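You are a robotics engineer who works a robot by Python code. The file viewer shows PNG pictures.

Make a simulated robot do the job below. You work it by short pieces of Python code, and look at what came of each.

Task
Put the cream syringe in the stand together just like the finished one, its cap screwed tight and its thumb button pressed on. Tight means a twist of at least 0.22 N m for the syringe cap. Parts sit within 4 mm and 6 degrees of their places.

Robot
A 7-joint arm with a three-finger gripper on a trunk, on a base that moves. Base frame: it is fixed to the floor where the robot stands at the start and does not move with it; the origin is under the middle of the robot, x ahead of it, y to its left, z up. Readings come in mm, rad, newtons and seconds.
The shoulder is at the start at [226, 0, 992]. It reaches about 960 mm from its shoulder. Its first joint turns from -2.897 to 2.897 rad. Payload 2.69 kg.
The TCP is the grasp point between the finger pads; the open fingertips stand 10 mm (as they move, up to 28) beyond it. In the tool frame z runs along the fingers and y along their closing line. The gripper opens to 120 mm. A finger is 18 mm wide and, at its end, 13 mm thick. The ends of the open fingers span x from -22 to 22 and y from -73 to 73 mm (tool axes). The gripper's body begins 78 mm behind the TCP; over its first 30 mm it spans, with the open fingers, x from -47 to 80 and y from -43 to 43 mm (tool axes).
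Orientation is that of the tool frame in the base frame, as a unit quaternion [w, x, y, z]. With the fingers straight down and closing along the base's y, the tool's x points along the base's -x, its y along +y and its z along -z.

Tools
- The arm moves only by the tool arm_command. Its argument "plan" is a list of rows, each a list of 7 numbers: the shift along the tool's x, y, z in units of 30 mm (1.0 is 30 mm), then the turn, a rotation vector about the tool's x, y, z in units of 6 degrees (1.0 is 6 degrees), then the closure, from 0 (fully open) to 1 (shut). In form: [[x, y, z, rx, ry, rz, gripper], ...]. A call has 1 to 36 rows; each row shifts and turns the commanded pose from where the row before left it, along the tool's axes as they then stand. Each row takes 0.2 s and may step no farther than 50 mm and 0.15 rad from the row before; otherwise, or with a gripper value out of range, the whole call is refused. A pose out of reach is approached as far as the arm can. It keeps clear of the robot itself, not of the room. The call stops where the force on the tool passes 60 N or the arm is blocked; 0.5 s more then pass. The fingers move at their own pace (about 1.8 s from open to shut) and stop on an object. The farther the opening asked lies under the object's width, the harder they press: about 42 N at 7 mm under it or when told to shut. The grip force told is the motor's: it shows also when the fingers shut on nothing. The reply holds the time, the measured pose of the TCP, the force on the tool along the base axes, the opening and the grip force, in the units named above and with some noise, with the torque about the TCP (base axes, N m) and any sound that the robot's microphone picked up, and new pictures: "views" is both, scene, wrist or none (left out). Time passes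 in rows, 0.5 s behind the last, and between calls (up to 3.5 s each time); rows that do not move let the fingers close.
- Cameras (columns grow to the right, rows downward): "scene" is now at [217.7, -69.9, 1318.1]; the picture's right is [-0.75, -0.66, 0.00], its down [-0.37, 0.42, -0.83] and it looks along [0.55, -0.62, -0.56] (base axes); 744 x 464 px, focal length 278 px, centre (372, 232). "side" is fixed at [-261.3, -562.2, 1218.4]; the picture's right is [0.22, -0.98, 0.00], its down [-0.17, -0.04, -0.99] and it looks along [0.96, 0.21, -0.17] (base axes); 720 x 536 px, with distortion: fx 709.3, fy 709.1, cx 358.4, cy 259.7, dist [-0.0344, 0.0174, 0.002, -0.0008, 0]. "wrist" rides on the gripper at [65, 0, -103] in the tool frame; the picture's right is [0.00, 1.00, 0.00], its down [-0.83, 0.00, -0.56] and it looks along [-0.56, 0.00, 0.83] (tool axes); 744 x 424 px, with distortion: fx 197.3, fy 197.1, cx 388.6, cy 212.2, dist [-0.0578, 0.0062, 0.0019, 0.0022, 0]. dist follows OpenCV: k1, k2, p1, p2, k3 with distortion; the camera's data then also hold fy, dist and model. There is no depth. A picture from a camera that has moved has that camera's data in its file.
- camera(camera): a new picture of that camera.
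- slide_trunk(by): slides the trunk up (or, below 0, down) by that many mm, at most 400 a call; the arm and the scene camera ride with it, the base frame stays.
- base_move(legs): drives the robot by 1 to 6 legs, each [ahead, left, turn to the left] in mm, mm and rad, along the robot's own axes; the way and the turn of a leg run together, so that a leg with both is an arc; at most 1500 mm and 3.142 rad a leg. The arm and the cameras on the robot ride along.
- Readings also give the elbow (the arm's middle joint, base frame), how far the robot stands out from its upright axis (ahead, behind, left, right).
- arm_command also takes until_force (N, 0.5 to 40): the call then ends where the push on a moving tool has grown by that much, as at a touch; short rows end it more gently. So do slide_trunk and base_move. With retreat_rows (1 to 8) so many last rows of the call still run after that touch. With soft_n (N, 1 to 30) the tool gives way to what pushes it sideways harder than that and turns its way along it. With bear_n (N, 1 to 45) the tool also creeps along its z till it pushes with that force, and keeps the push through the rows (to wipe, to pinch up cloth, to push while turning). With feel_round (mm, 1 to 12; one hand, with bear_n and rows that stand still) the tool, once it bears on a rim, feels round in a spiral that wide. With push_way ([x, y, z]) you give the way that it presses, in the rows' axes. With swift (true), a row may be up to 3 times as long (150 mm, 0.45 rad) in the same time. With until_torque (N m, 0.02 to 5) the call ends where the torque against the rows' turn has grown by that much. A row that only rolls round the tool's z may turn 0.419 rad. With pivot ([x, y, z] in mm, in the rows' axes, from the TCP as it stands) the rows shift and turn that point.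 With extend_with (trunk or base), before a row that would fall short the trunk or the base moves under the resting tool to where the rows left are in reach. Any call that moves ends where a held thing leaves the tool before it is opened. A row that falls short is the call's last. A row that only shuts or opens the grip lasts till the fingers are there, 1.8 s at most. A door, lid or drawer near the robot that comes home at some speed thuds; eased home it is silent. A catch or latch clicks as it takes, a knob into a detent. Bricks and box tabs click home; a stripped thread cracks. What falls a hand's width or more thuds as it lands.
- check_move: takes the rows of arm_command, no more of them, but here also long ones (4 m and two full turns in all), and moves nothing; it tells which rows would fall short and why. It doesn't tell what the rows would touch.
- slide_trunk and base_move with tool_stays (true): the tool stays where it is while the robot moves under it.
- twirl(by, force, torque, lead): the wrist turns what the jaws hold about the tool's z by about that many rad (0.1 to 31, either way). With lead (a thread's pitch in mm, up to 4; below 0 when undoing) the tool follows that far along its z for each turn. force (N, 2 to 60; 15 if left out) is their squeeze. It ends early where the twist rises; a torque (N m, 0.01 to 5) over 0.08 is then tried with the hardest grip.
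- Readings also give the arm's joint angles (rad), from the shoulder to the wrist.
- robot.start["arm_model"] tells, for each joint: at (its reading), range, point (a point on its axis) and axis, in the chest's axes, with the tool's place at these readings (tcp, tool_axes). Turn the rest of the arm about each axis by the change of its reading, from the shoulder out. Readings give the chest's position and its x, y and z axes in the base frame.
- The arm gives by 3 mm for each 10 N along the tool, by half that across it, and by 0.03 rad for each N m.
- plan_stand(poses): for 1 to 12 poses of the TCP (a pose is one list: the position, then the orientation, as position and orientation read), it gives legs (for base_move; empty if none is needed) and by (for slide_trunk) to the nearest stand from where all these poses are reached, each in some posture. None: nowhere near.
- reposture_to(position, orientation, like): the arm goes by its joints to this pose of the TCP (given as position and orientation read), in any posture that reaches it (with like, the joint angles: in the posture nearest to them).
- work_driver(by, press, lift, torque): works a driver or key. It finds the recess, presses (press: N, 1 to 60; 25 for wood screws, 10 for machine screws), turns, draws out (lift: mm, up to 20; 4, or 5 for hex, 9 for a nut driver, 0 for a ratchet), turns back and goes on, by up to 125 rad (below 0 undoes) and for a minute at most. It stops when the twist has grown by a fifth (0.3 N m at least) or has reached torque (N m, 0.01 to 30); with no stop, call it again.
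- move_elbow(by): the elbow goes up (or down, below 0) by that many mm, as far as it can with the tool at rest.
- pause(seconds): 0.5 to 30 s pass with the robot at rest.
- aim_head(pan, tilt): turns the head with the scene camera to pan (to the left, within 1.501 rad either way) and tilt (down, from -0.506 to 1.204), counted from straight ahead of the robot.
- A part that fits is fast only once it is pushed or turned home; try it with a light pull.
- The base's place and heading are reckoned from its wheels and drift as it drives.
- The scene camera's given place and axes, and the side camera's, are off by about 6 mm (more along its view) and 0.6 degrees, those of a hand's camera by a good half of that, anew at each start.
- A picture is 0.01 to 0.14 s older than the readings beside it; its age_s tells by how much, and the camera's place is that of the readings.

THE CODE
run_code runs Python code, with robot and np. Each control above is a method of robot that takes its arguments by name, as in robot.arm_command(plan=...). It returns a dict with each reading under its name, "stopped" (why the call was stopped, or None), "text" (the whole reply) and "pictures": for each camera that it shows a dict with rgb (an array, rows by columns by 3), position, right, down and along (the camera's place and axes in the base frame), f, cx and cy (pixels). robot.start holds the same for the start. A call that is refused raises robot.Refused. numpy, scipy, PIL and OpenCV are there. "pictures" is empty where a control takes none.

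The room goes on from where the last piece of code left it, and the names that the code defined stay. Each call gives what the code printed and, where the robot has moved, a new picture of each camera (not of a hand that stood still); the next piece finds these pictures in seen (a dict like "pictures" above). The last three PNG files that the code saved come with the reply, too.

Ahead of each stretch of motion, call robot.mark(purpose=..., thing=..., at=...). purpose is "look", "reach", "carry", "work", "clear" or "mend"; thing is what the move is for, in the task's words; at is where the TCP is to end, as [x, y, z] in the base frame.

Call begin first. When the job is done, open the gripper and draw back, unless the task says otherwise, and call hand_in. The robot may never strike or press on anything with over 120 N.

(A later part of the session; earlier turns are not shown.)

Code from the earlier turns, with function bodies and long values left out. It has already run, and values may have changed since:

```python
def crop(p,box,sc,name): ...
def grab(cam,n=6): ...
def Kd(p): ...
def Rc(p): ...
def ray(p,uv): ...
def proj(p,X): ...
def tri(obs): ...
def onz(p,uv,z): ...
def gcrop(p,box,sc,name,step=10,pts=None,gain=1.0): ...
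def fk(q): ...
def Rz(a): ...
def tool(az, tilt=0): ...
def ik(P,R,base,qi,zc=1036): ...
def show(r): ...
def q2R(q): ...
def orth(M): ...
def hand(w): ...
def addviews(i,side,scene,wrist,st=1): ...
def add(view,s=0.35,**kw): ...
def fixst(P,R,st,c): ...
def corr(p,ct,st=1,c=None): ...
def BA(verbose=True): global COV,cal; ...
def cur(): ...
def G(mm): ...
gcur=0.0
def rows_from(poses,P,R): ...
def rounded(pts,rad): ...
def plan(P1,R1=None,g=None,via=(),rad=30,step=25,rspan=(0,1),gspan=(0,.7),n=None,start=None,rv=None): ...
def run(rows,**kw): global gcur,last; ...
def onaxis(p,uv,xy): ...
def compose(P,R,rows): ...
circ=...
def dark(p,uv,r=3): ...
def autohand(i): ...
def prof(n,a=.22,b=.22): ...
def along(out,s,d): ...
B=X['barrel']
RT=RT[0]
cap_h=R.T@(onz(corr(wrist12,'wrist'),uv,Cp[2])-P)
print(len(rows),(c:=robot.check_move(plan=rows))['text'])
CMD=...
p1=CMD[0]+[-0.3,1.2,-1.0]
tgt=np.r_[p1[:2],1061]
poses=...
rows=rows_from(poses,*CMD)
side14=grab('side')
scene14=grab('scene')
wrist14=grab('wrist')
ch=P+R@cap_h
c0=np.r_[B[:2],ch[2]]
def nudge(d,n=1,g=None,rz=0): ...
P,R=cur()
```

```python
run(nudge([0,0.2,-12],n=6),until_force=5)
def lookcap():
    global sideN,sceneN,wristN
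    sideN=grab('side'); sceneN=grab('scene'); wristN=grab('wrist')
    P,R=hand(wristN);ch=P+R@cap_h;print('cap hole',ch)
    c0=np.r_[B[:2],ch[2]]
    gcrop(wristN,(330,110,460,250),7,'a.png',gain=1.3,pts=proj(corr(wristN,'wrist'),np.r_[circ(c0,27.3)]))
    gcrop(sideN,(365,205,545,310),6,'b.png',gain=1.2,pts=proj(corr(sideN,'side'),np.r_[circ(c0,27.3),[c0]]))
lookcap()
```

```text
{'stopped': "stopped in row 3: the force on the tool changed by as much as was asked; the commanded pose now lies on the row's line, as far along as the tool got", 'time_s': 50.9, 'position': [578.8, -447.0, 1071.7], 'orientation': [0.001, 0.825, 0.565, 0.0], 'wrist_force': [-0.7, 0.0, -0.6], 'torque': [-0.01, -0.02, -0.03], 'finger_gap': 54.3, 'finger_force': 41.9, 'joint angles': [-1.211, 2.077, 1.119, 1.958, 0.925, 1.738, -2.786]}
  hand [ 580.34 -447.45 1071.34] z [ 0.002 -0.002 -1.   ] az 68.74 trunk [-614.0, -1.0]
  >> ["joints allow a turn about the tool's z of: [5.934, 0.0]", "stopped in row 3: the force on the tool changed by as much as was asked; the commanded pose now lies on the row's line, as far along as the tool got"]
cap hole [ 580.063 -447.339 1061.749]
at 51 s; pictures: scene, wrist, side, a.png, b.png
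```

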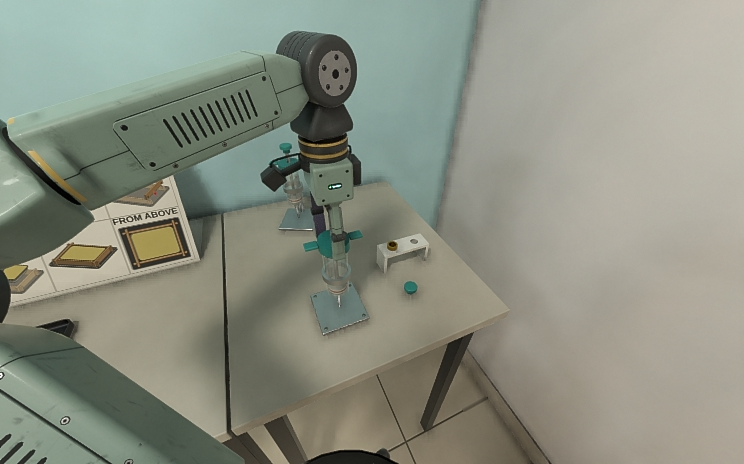

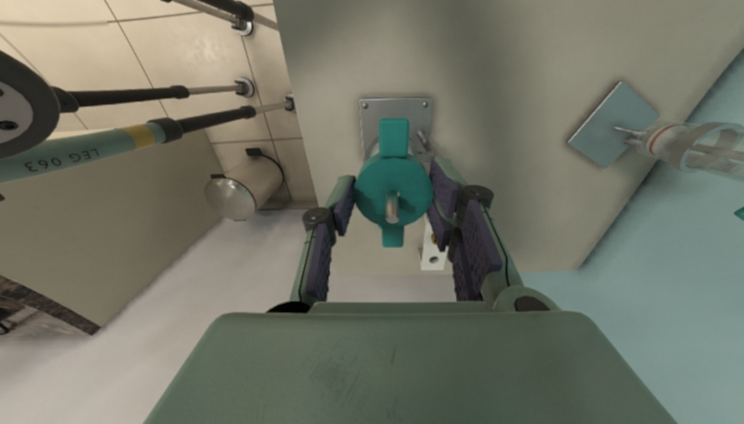

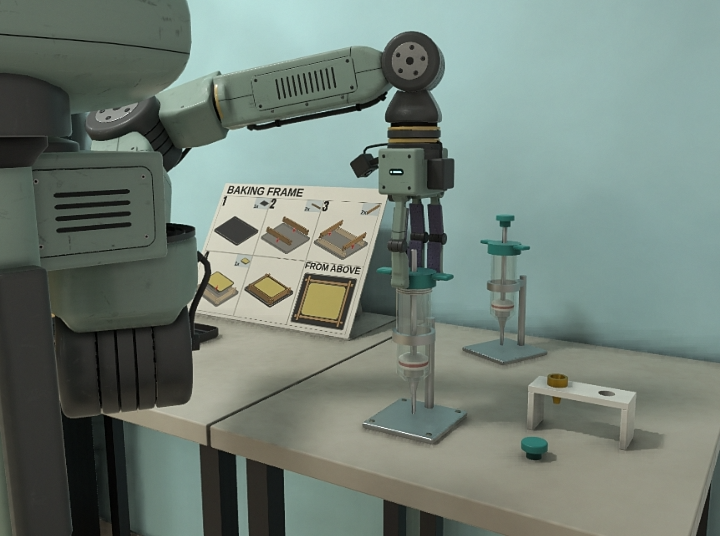

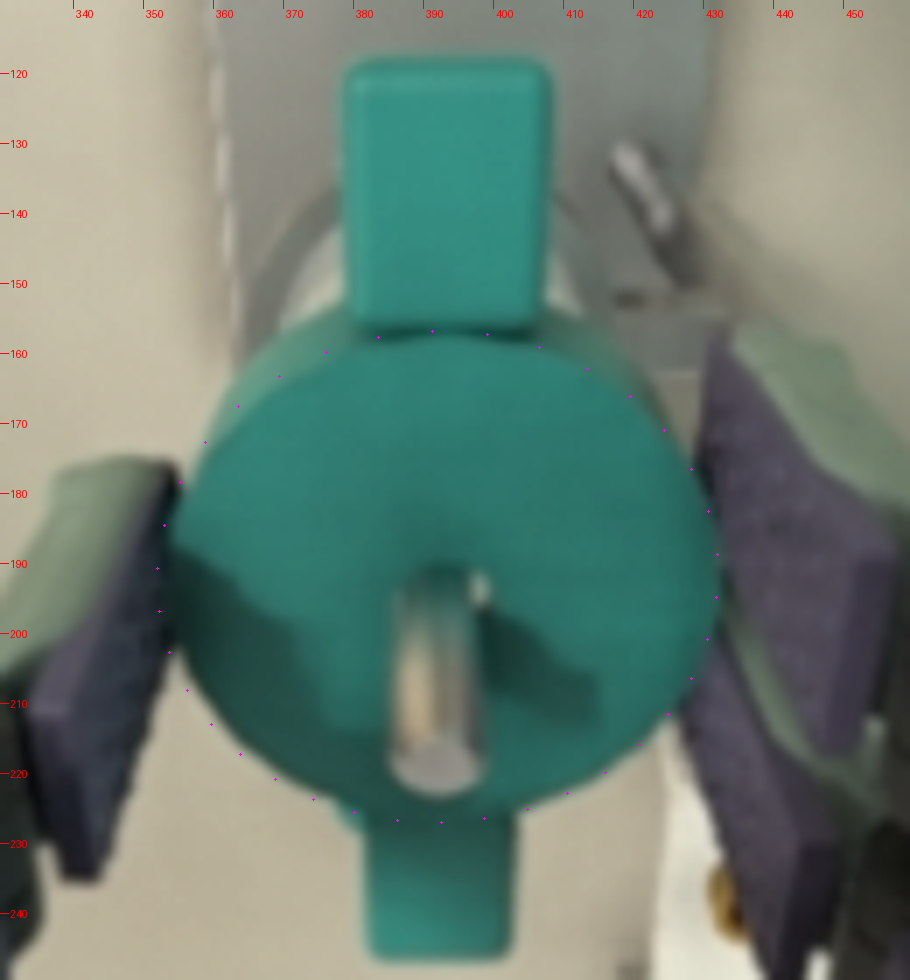

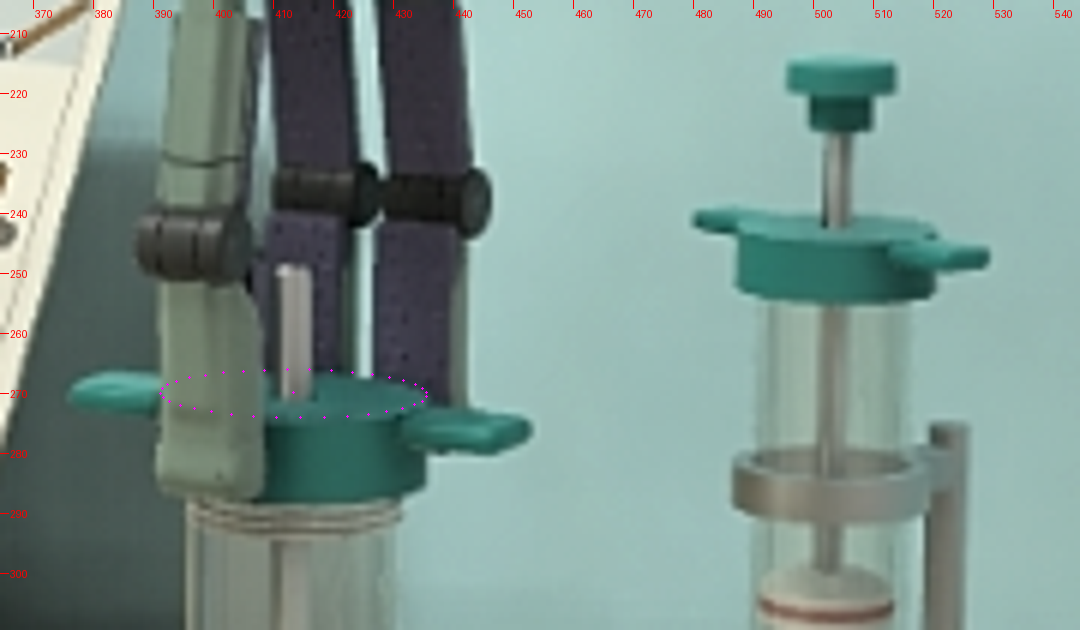

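```python
def roll(total,n,g=None,a=.15,b=.2):
    d=np.diff(np.r_[0,prof(n,a,b)])*total
    return [[0,0,0,0,0,float(np.degrees(x)/6),gcur if g is None else g] for x in d]
robot.mark(purpose="work",thing="screw the syringe cap tight",at=[579.8,-447.5,1063])
run(roll(4.4,20),bear_n=6,until_torque=0.2)
lookcap()
```

```text
{'stopped': None, 'time_s': 55.2, 'position': [578.7, -449.4, 1070.0], 'orientation': [-0.001, 0.029, 1.0, 0.0], 'wrist_force': [-0.1, -5.6, 4.7], 'torque': [0.0, -0.01, 0.05], 'finger_gap': 54.3, 'finger_force': 41.6, 'joint angles': [-1.021, 1.777, 0.955, 1.96, 1.101, 2.03, 1.419]}
  hand [ 578.55 -447.05 1068.73] z [-0.003 -0.    -1.   ] az 176.76 trunk [-614.0, -1.0]
  >> ["joints allow a turn about the tool's z of: [1.571, -1.571]"]
cap hole [ 578.489 -447.379 1059.138]
at 55 s; pictures: scene, wrist, side, a.png, b.png
```

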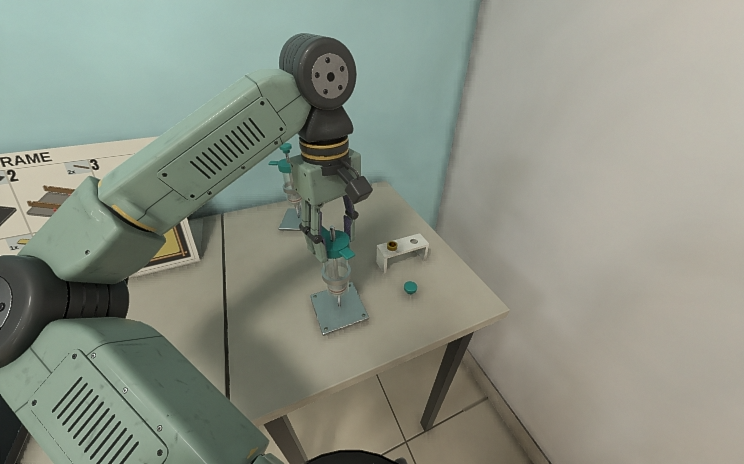

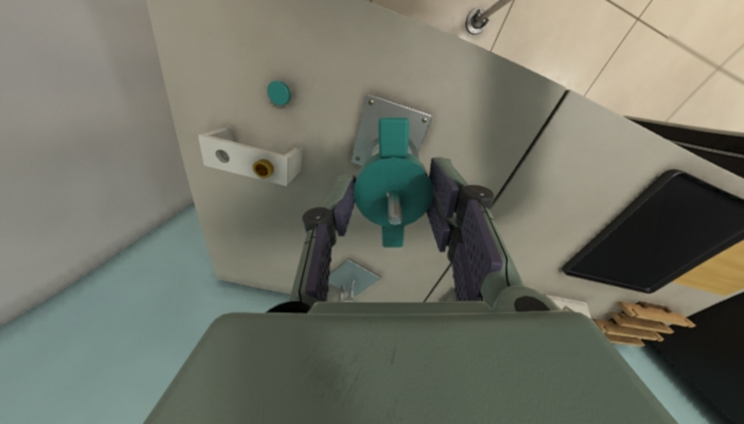

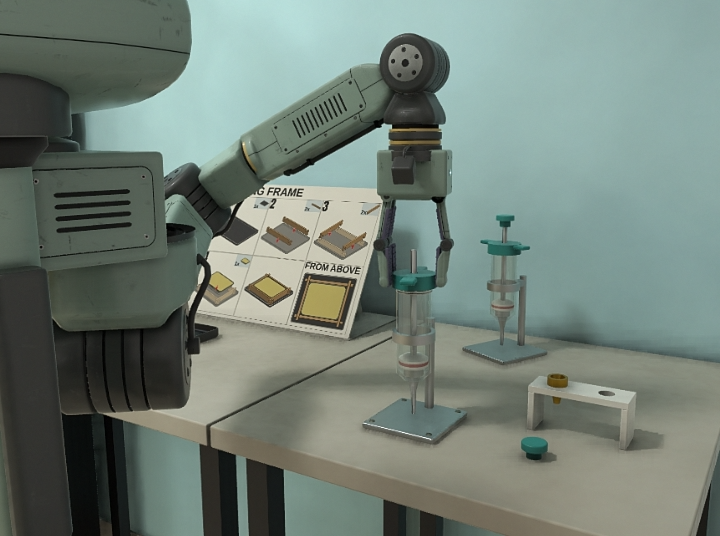

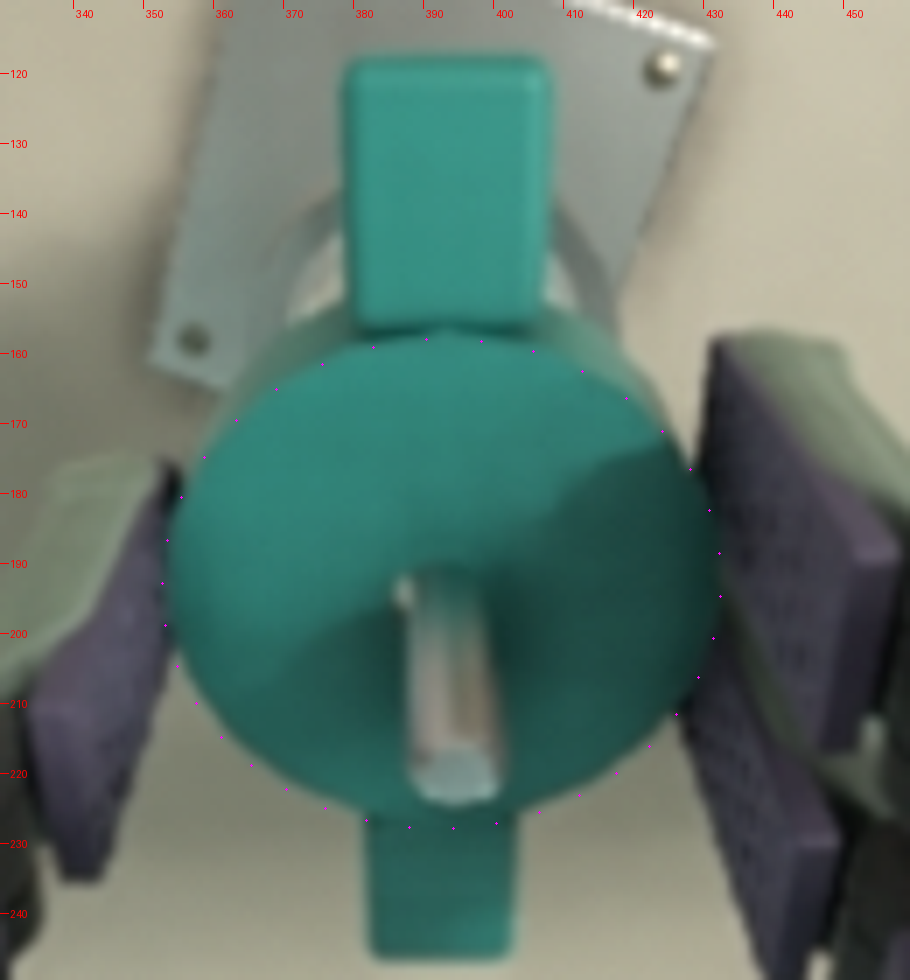

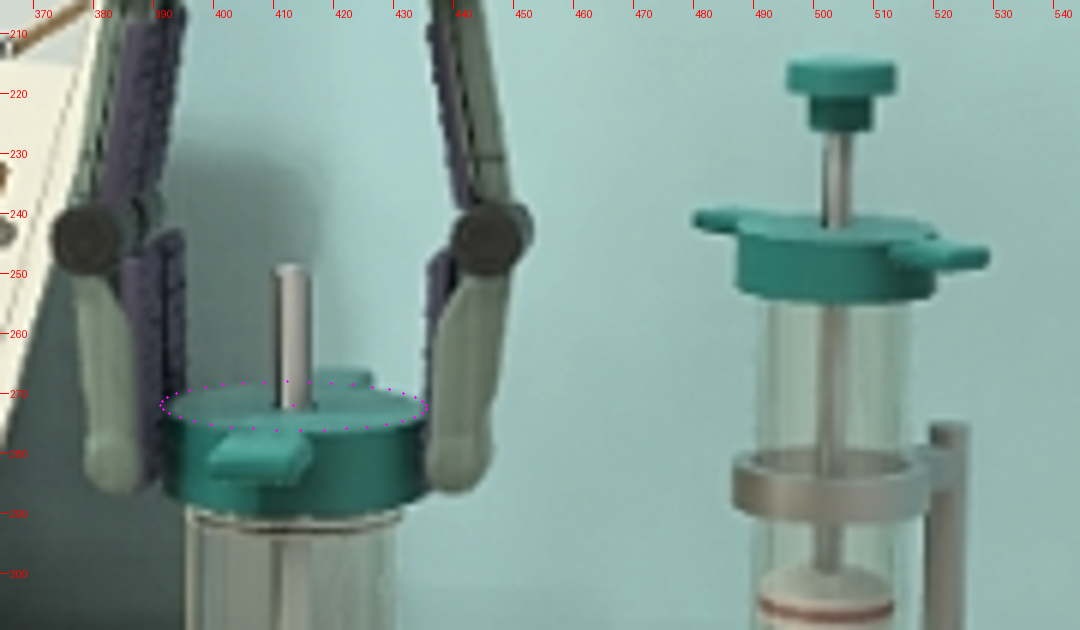

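```python
rows=roll(1.5,8,a=.25,b=.25);rows[0][:3]=nudge([0.3,-0.6,0])[0][:3]
run(rows,bear_n=6,until_torque=0.2)
lookcap()
for back in (5.8,5.9,6.0,6.1): print(back,robot.check_move(plan=roll(-back,18,a=.15,b=.15))['text'])
```

```text
{'stopped': None, 'time_s': 57.2, 'position': [580.0, -448.2, 1067.6], 'orientation': [0.001, 0.703, 0.712, -0.002], 'wrist_force': [-0.7, -2.2, 8.3], 'torque': [-0.07, 0.17, 0.05], 'finger_gap': 54.3, 'finger_force': 41.8, 'joint angles': [-1.025, 1.772, 0.953, 1.963, 1.105, 2.03, 2.92]}
  hand [ 580.8  -447.71 1067.55] z [-0.002 -0.003 -1.   ] az 90.79 trunk [-614.0, -1.0]
  >> ["joints allow a turn about the tool's z of: [0.0, -1.571]"]
cap hole [ 580.461 -447.737 1057.953]
5.8 every row is in reach
5.9 every row is in reach
6.0 every row is in reach
6.1 every row is in reach
at 57 s; pictures: scene, wrist, side, a.png, b.png
```

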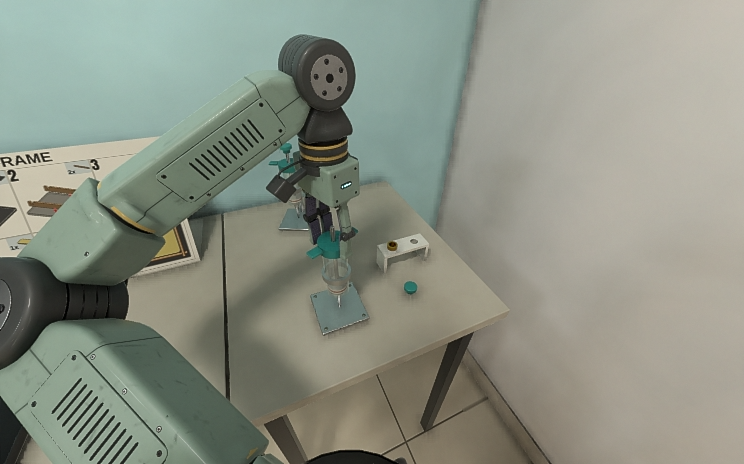

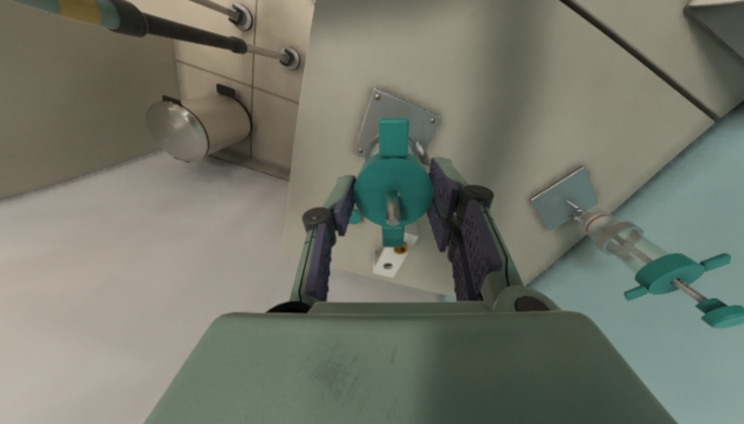

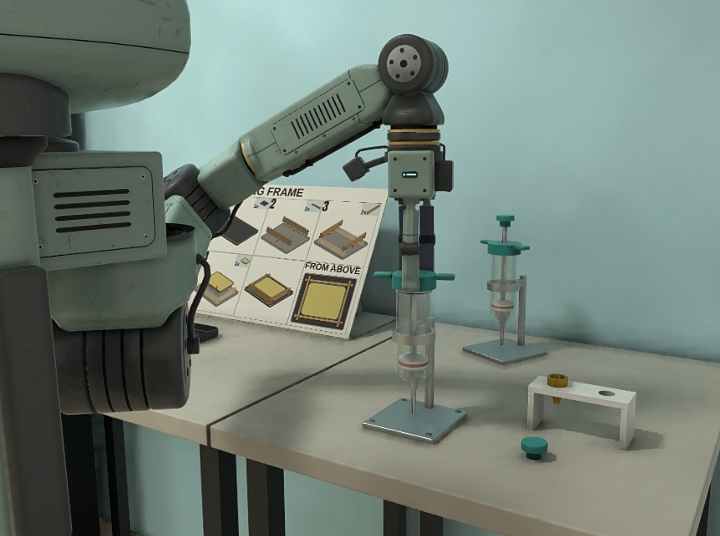

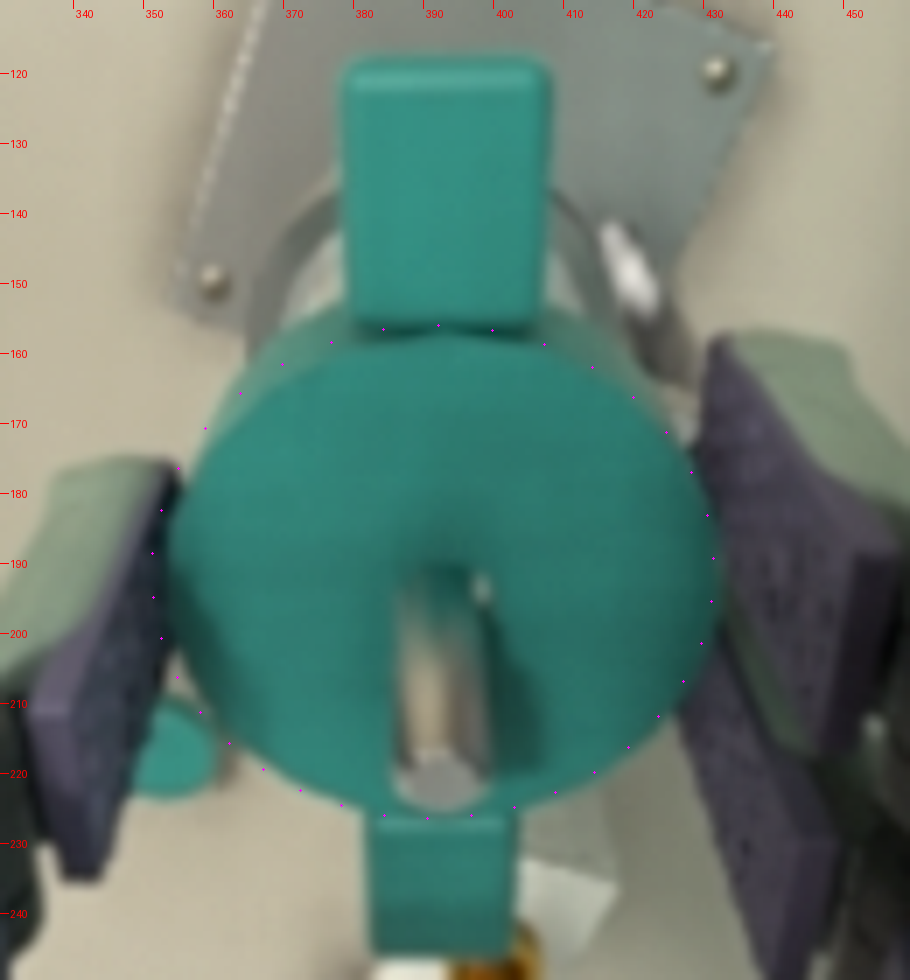

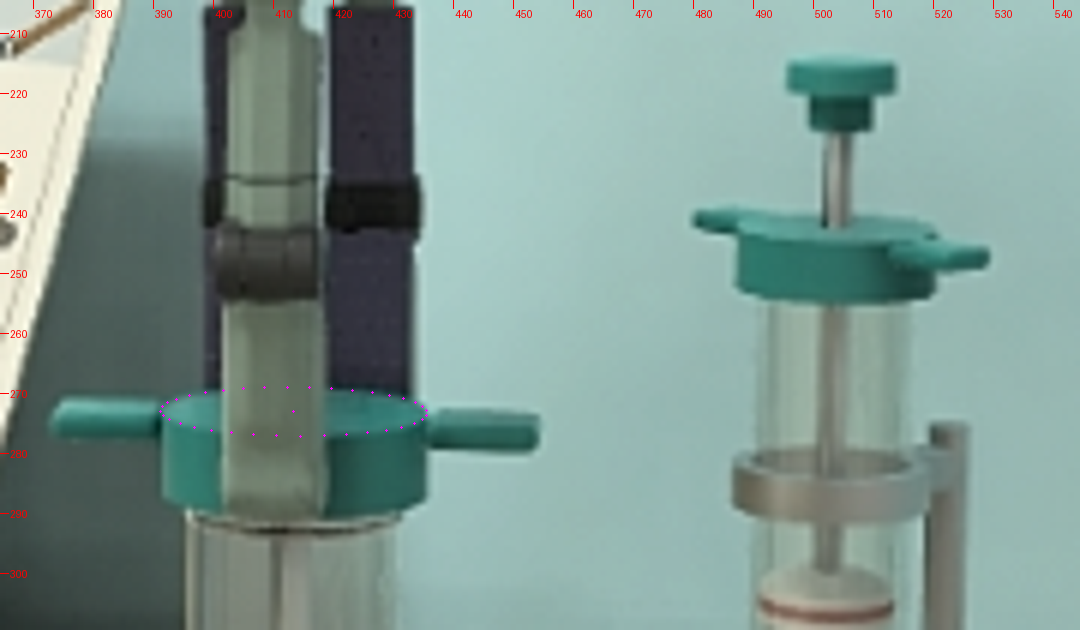

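```python
run([[0,0,0,0,0,0,G(114)]]+roll(-6.0,18,g=G(114),a=.15,b=.15))
lookcap()
```

```text
{'stopped': None, 'time_s': 62.6, 'position': [579.6, -447.0, 1066.9], 'orientation': [-0.002, 0.796, 0.605, 0.002], 'wrist_force': [0.4, 0.6, 0.1], 'torque': [-0.02, 0.0, 0.01], 'finger_gap': 114.3, 'finger_force': 0.0, 'joint angles': [-1.218, 2.094, 1.14, 1.965, 0.92, 1.717, -2.875]}
  hand [ 581.35 -447.34 1065.67] z [ 0.004  0.005 -1.   ] az 74.42 trunk [-614.0, -1.0]
  >> ["joints allow a turn about the tool's z of: [5.934, 0.0]"]
cap hole [ 581.074 -447.194 1056.076]
at 63 s; pictures: scene, wrist, side, a.png, b.png
```

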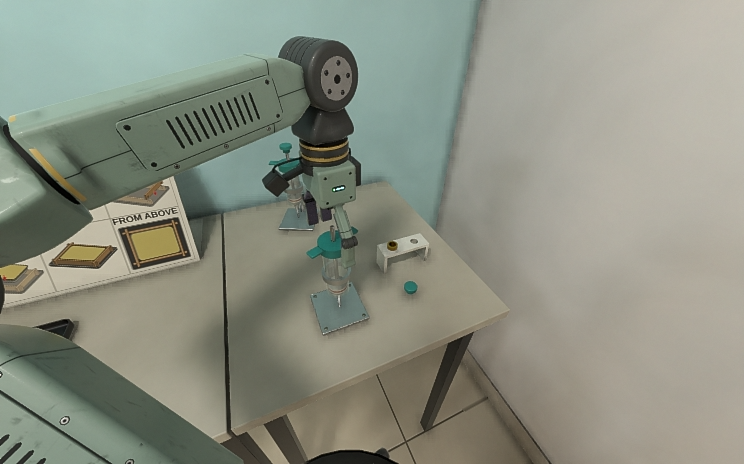

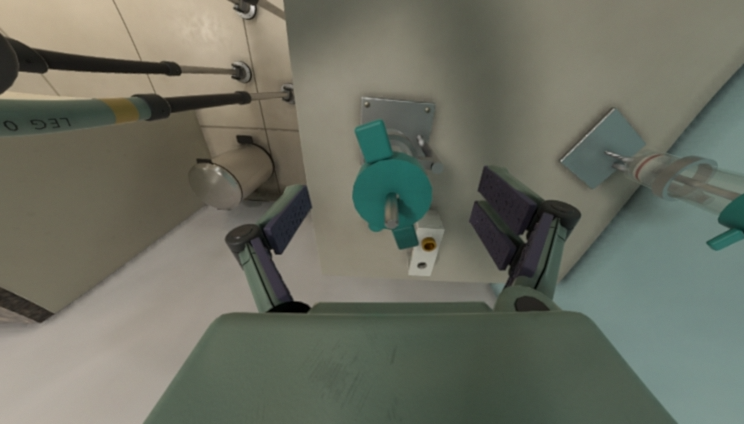

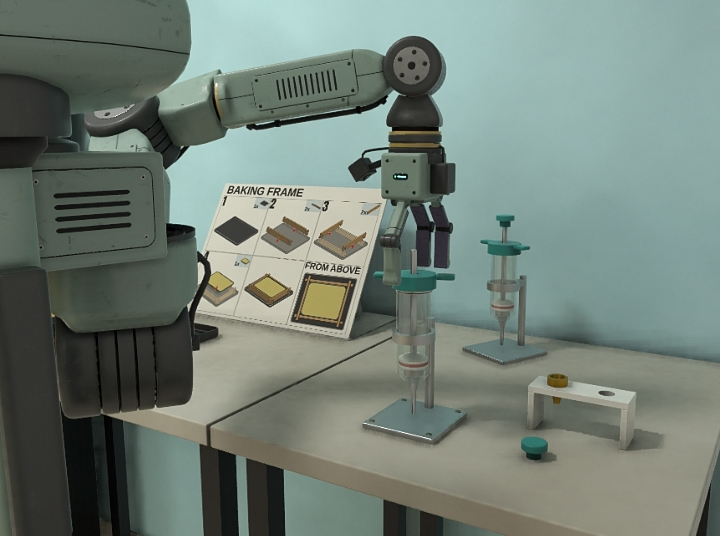

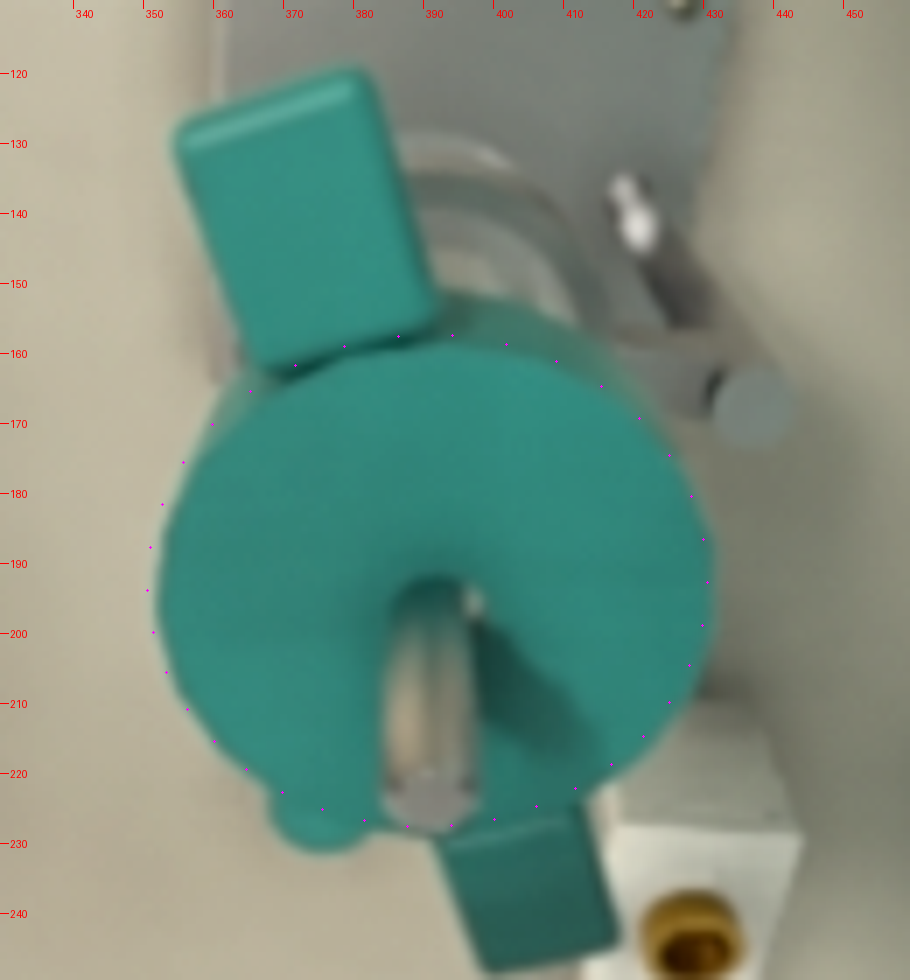

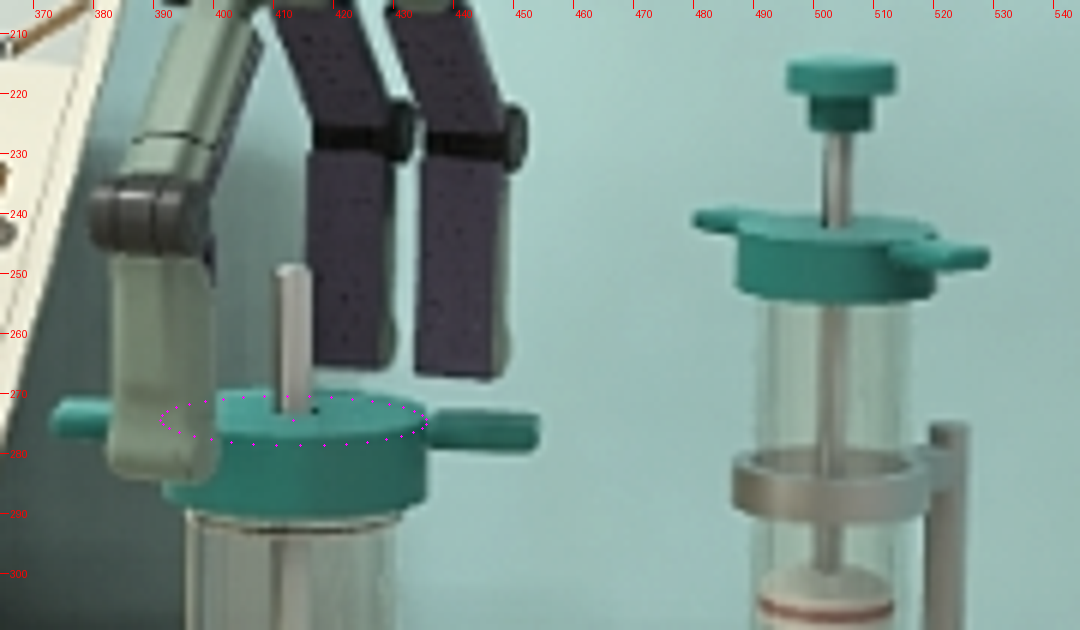

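```python
run(nudge([-0.9,0,0.6],g=G(100))+[[0,0,0,0,0,0,G(50)]])
P,R=cur();cap_h=np.array([0,-0.3,P[2]-1058.0])
run(roll(5.95,30,a=.1,b=.15),bear_n=4,until_torque=0.2)
lookcap()
```

```text
{'stopped': None, 'time_s': 64.3, 'position': [579.3, -446.6, 1066.8], 'orientation': [0.0, 0.796, 0.605, 0.002], 'wrist_force': [3.9, 0.1, 1.3], 'torque': [0.02, 0.01, -0.03], 'finger_gap': 54.0, 'finger_force': 16.2, 'joint angles': [-1.222, 2.094, 1.136, 1.969, 0.92, 1.716, -2.876]}
  hand [ 581.61 -447.14 1065.17] z [ 0.005  0.002 -1.   ] az 74.54 trunk [-614.0, -1.0]
  >> ["joints allow a turn about the tool's z of: [5.934, 0.0]"]
{'stopped': None, 'time_s': 70.6, 'position': [579.6, -447.1, 1064.5], 'orientation': [-0.001, 0.684, 0.729, -0.001], 'wrist_force': [0.4, -0.9, 2.3], 'torque': [0.03, 0.0, 0.04], 'finger_gap': 53.4, 'finger_force': 15.6, 'joint angles': [-1.025, 1.761, 0.958, 1.972, 1.112, 2.032, 2.866]}
  hand [ 580.67 -447.08 1062.33] z [-0.003 -0.    -1.   ] az 93.65 trunk [-614.0, -1.0]
  >> ["joints allow a turn about the tool's z of: [0.0, -1.745]"]
cap hole [ 580.353 -447.098 1055.162]
at 71 s; pictures: scene, wrist, side, a.png, b.png
```

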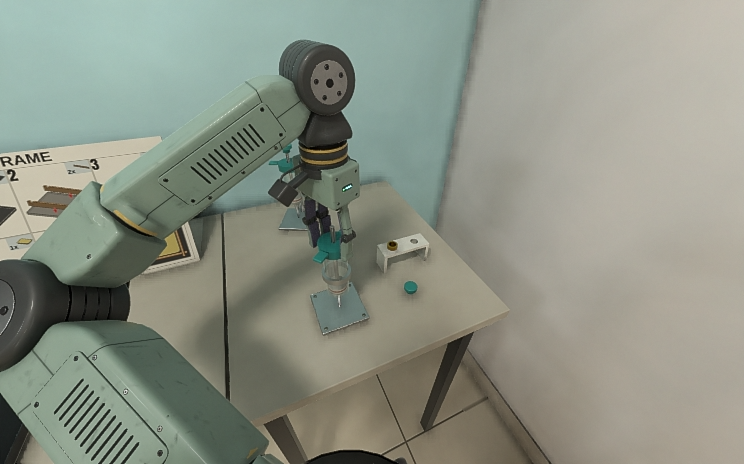

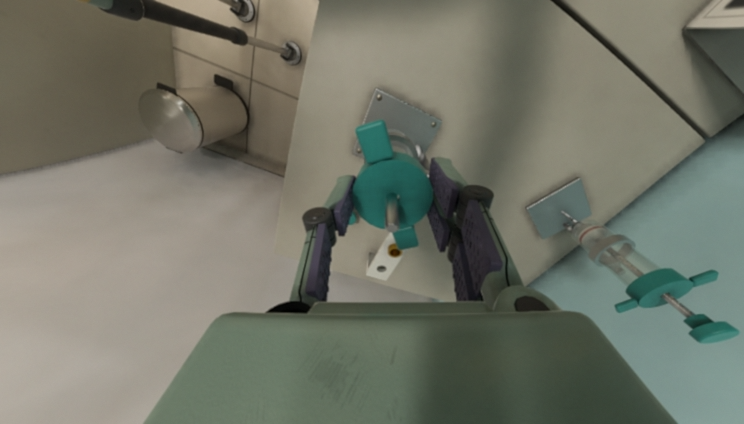

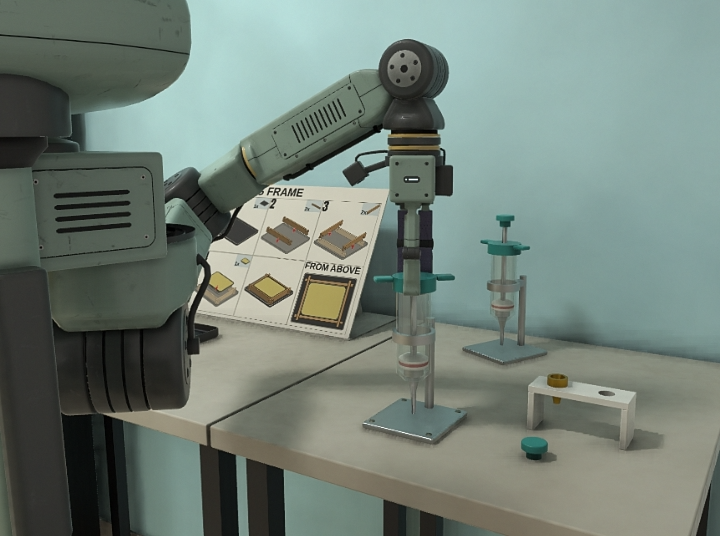

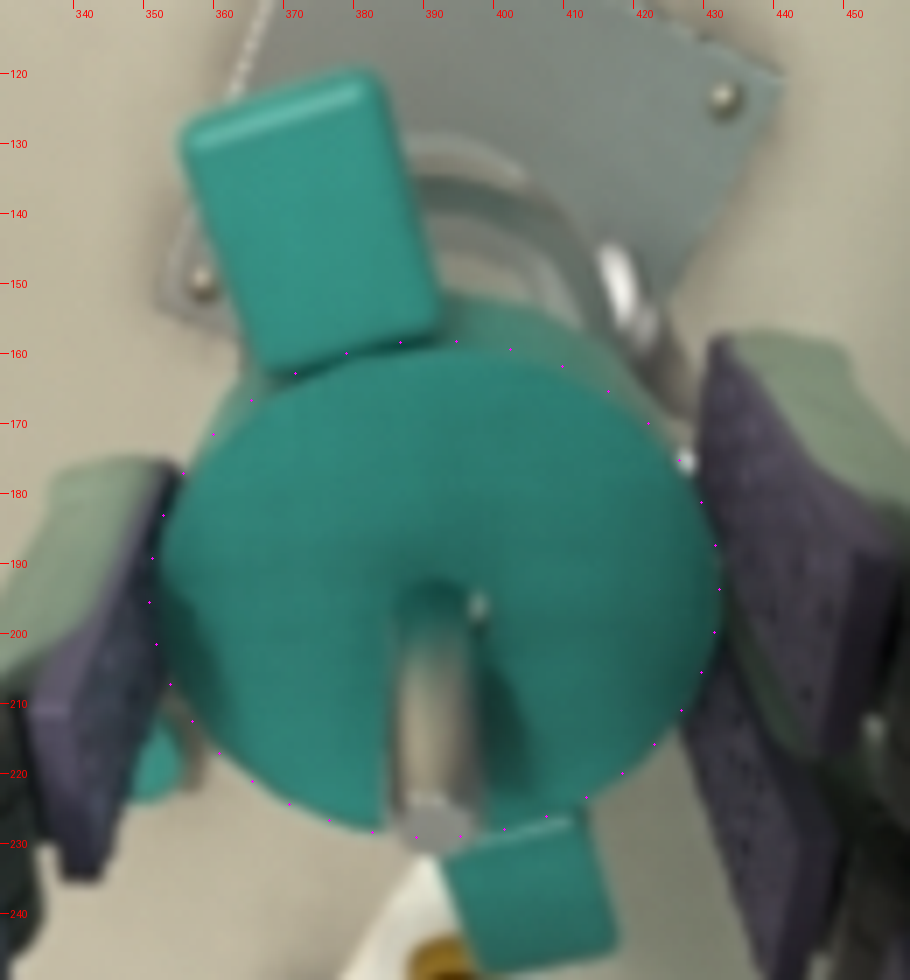

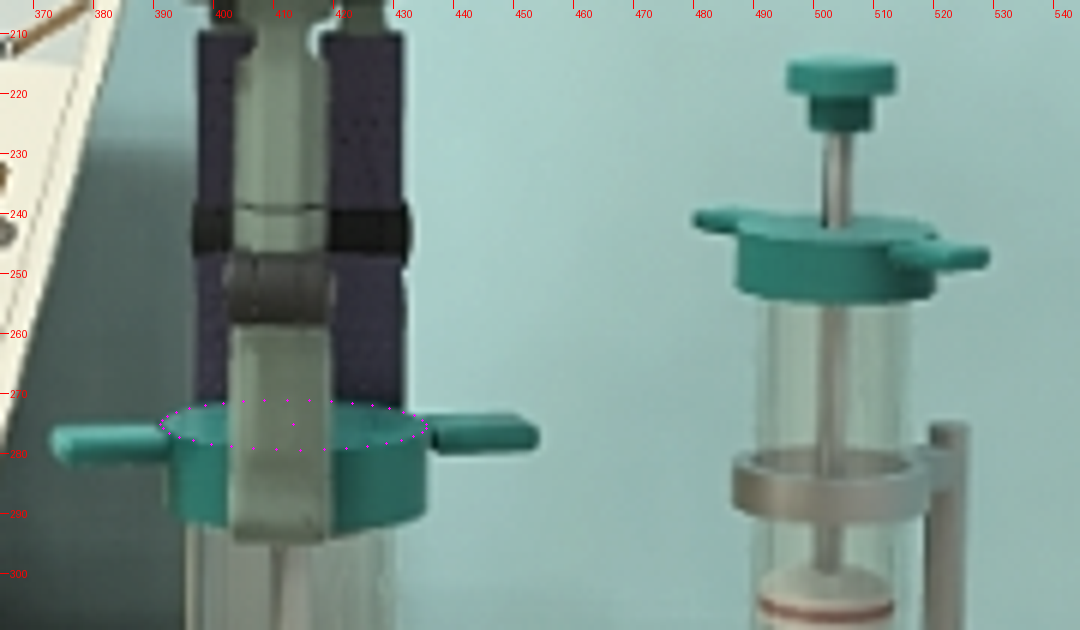

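```python
rows=[[0,0,0,0,0,0,G(114)]]+roll(-6.05,18,g=G(114),a=.15,b=.15)
rows[1][:3]=nudge([-0.5,-0.2,1.5])[0][:3]
print((c:=robot.check_move(plan=rows))['text'])
if 'every row' in c['text']:
    run(rows)
    lookcap()
```

```text
every row is in reach
{'stopped': None, 'time_s': 75.8, 'position': [579.8, -446.9, 1063.0], 'orientation': [0.001, 0.764, 0.646, -0.001], 'wrist_force': [0.5, -0.5, 0.3], 'torque': [0.02, 0.0, 0.05], 'finger_gap': 114.3, 'finger_force': 0.0, 'joint angles': [-1.223, 2.082, 1.136, 1.977, 0.927, 1.712, -2.983]}
  hand [ 580.53 -447.8  1062.58] z [ 0.002 -0.002 -1.   ] az 80.31 trunk [-614.0, 0.0]
  >> ["joints allow a turn about the tool's z of: [6.109, 0.0]"]
cap hole [ 580.247 -447.768 1055.408]
at 76 s; pictures: scene, wrist, side, a.png, b.png
```

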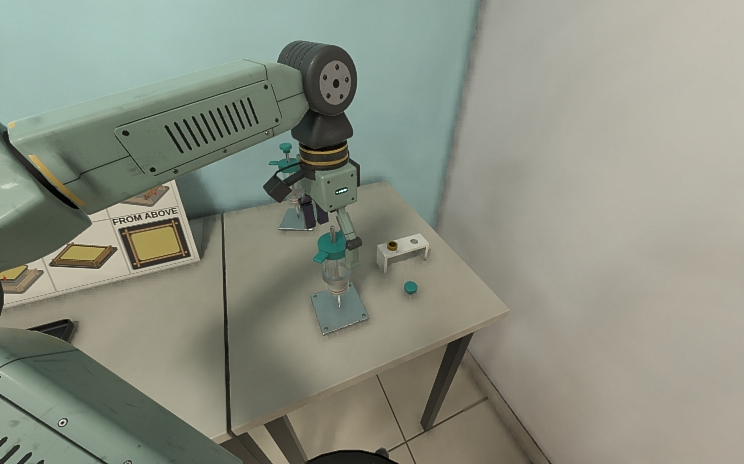

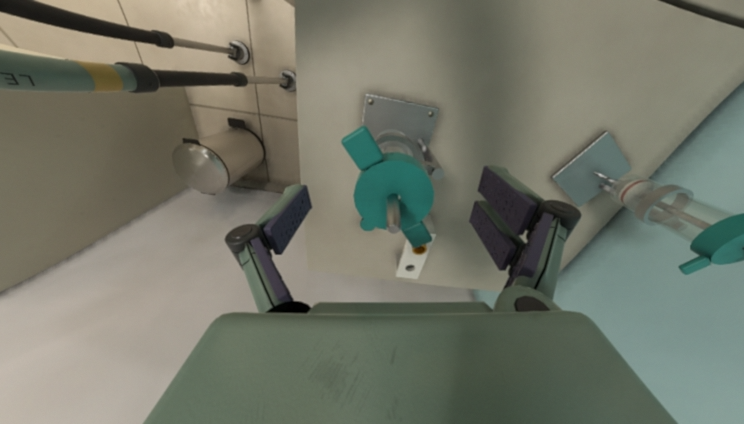

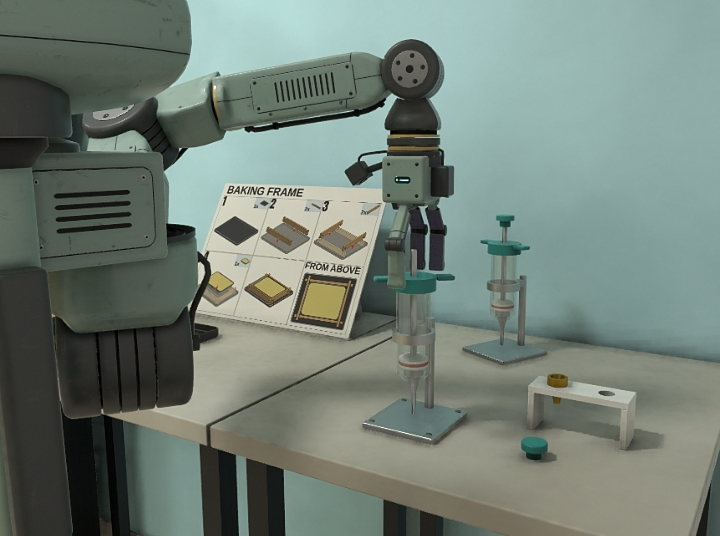

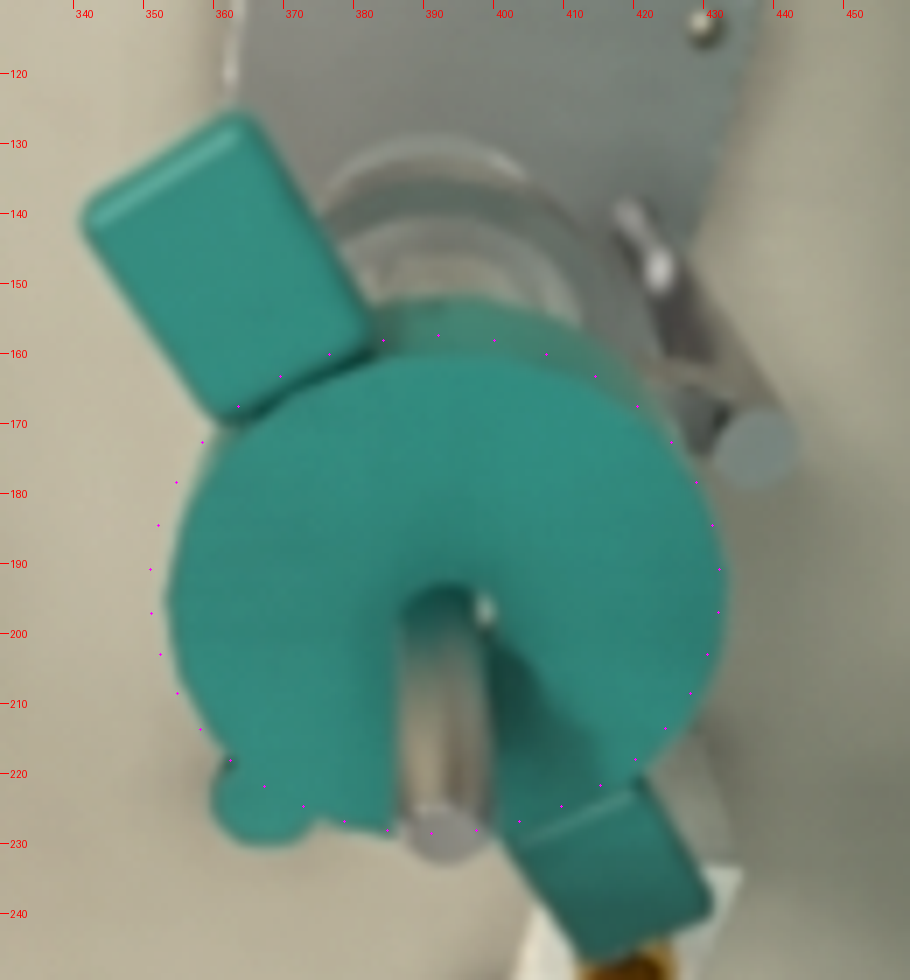

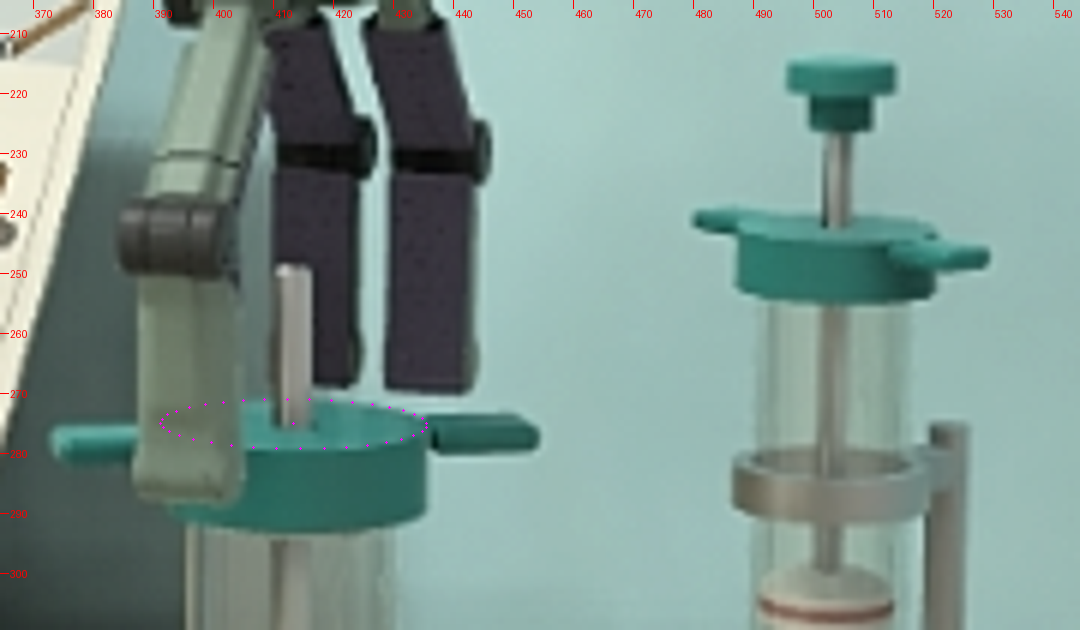

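```python
run([[0,0,0,0,0,0,G(49.5)]])
d=np.r_[0.07,0.15,[0.22]*13,0.2,0.18,0.16,[0.14]*16,0.1,0.05];print(len(d),d.sum())
rows=[[0,0,0,0,0,float(np.degrees(x)/6),gcur] for x in d*6.08/d.sum()]
run(rows,bear_n=4,until_torque=0.2)
lookcap()
```

```text
{'stopped': None, 'time_s': 77.4, 'position': [580.1, -446.9, 1063.1], 'orientation': [0.003, 0.764, 0.646, 0.0], 'wrist_force': [-0.2, 0.3, -0.6], 'torque': [0.02, 0.04, 0.02], 'finger_gap': 54.6, 'finger_force': 20.3, 'joint angles': [-1.223, 2.084, 1.136, 1.979, 0.929, 1.71, -2.985]}
  hand [ 580.32 -446.54 1062.11] z [ 0.004 -0.002 -1.   ] az 80.4 trunk [-614.0, 0.0]
  >> ['mean force: [0.6, 0.06, 0.38]', "joints allow a turn about the tool's z of: [6.109, 0.0]"]
36 6.01
{'stopped': None, 'time_s': 85.0, 'position': [578.1, -448.0, 1060.6], 'orientation': [-0.001, 0.695, 0.719, -0.001], 'wrist_force': [0.7, -1.2, 3.0], 'torque': [-0.07, 0.24, 0.06], 'finger_gap': 54.2, 'finger_force': 19.4, 'joint angles': [-1.023, 1.752, 0.962, 1.979, 1.117, 2.03, 2.892]}
  hand [ 580.34 -447.35 1059.65] z [-0.002 -0.    -1.   ] az 91.87 trunk [-614.0, 0.0]
  >> ["joints allow a turn about the tool's z of: [0.0, -1.745]"]
cap hole [ 580.02  -447.36  1052.484]
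at 85 s; pictures: scene, wrist, side, a.png, b.png
```

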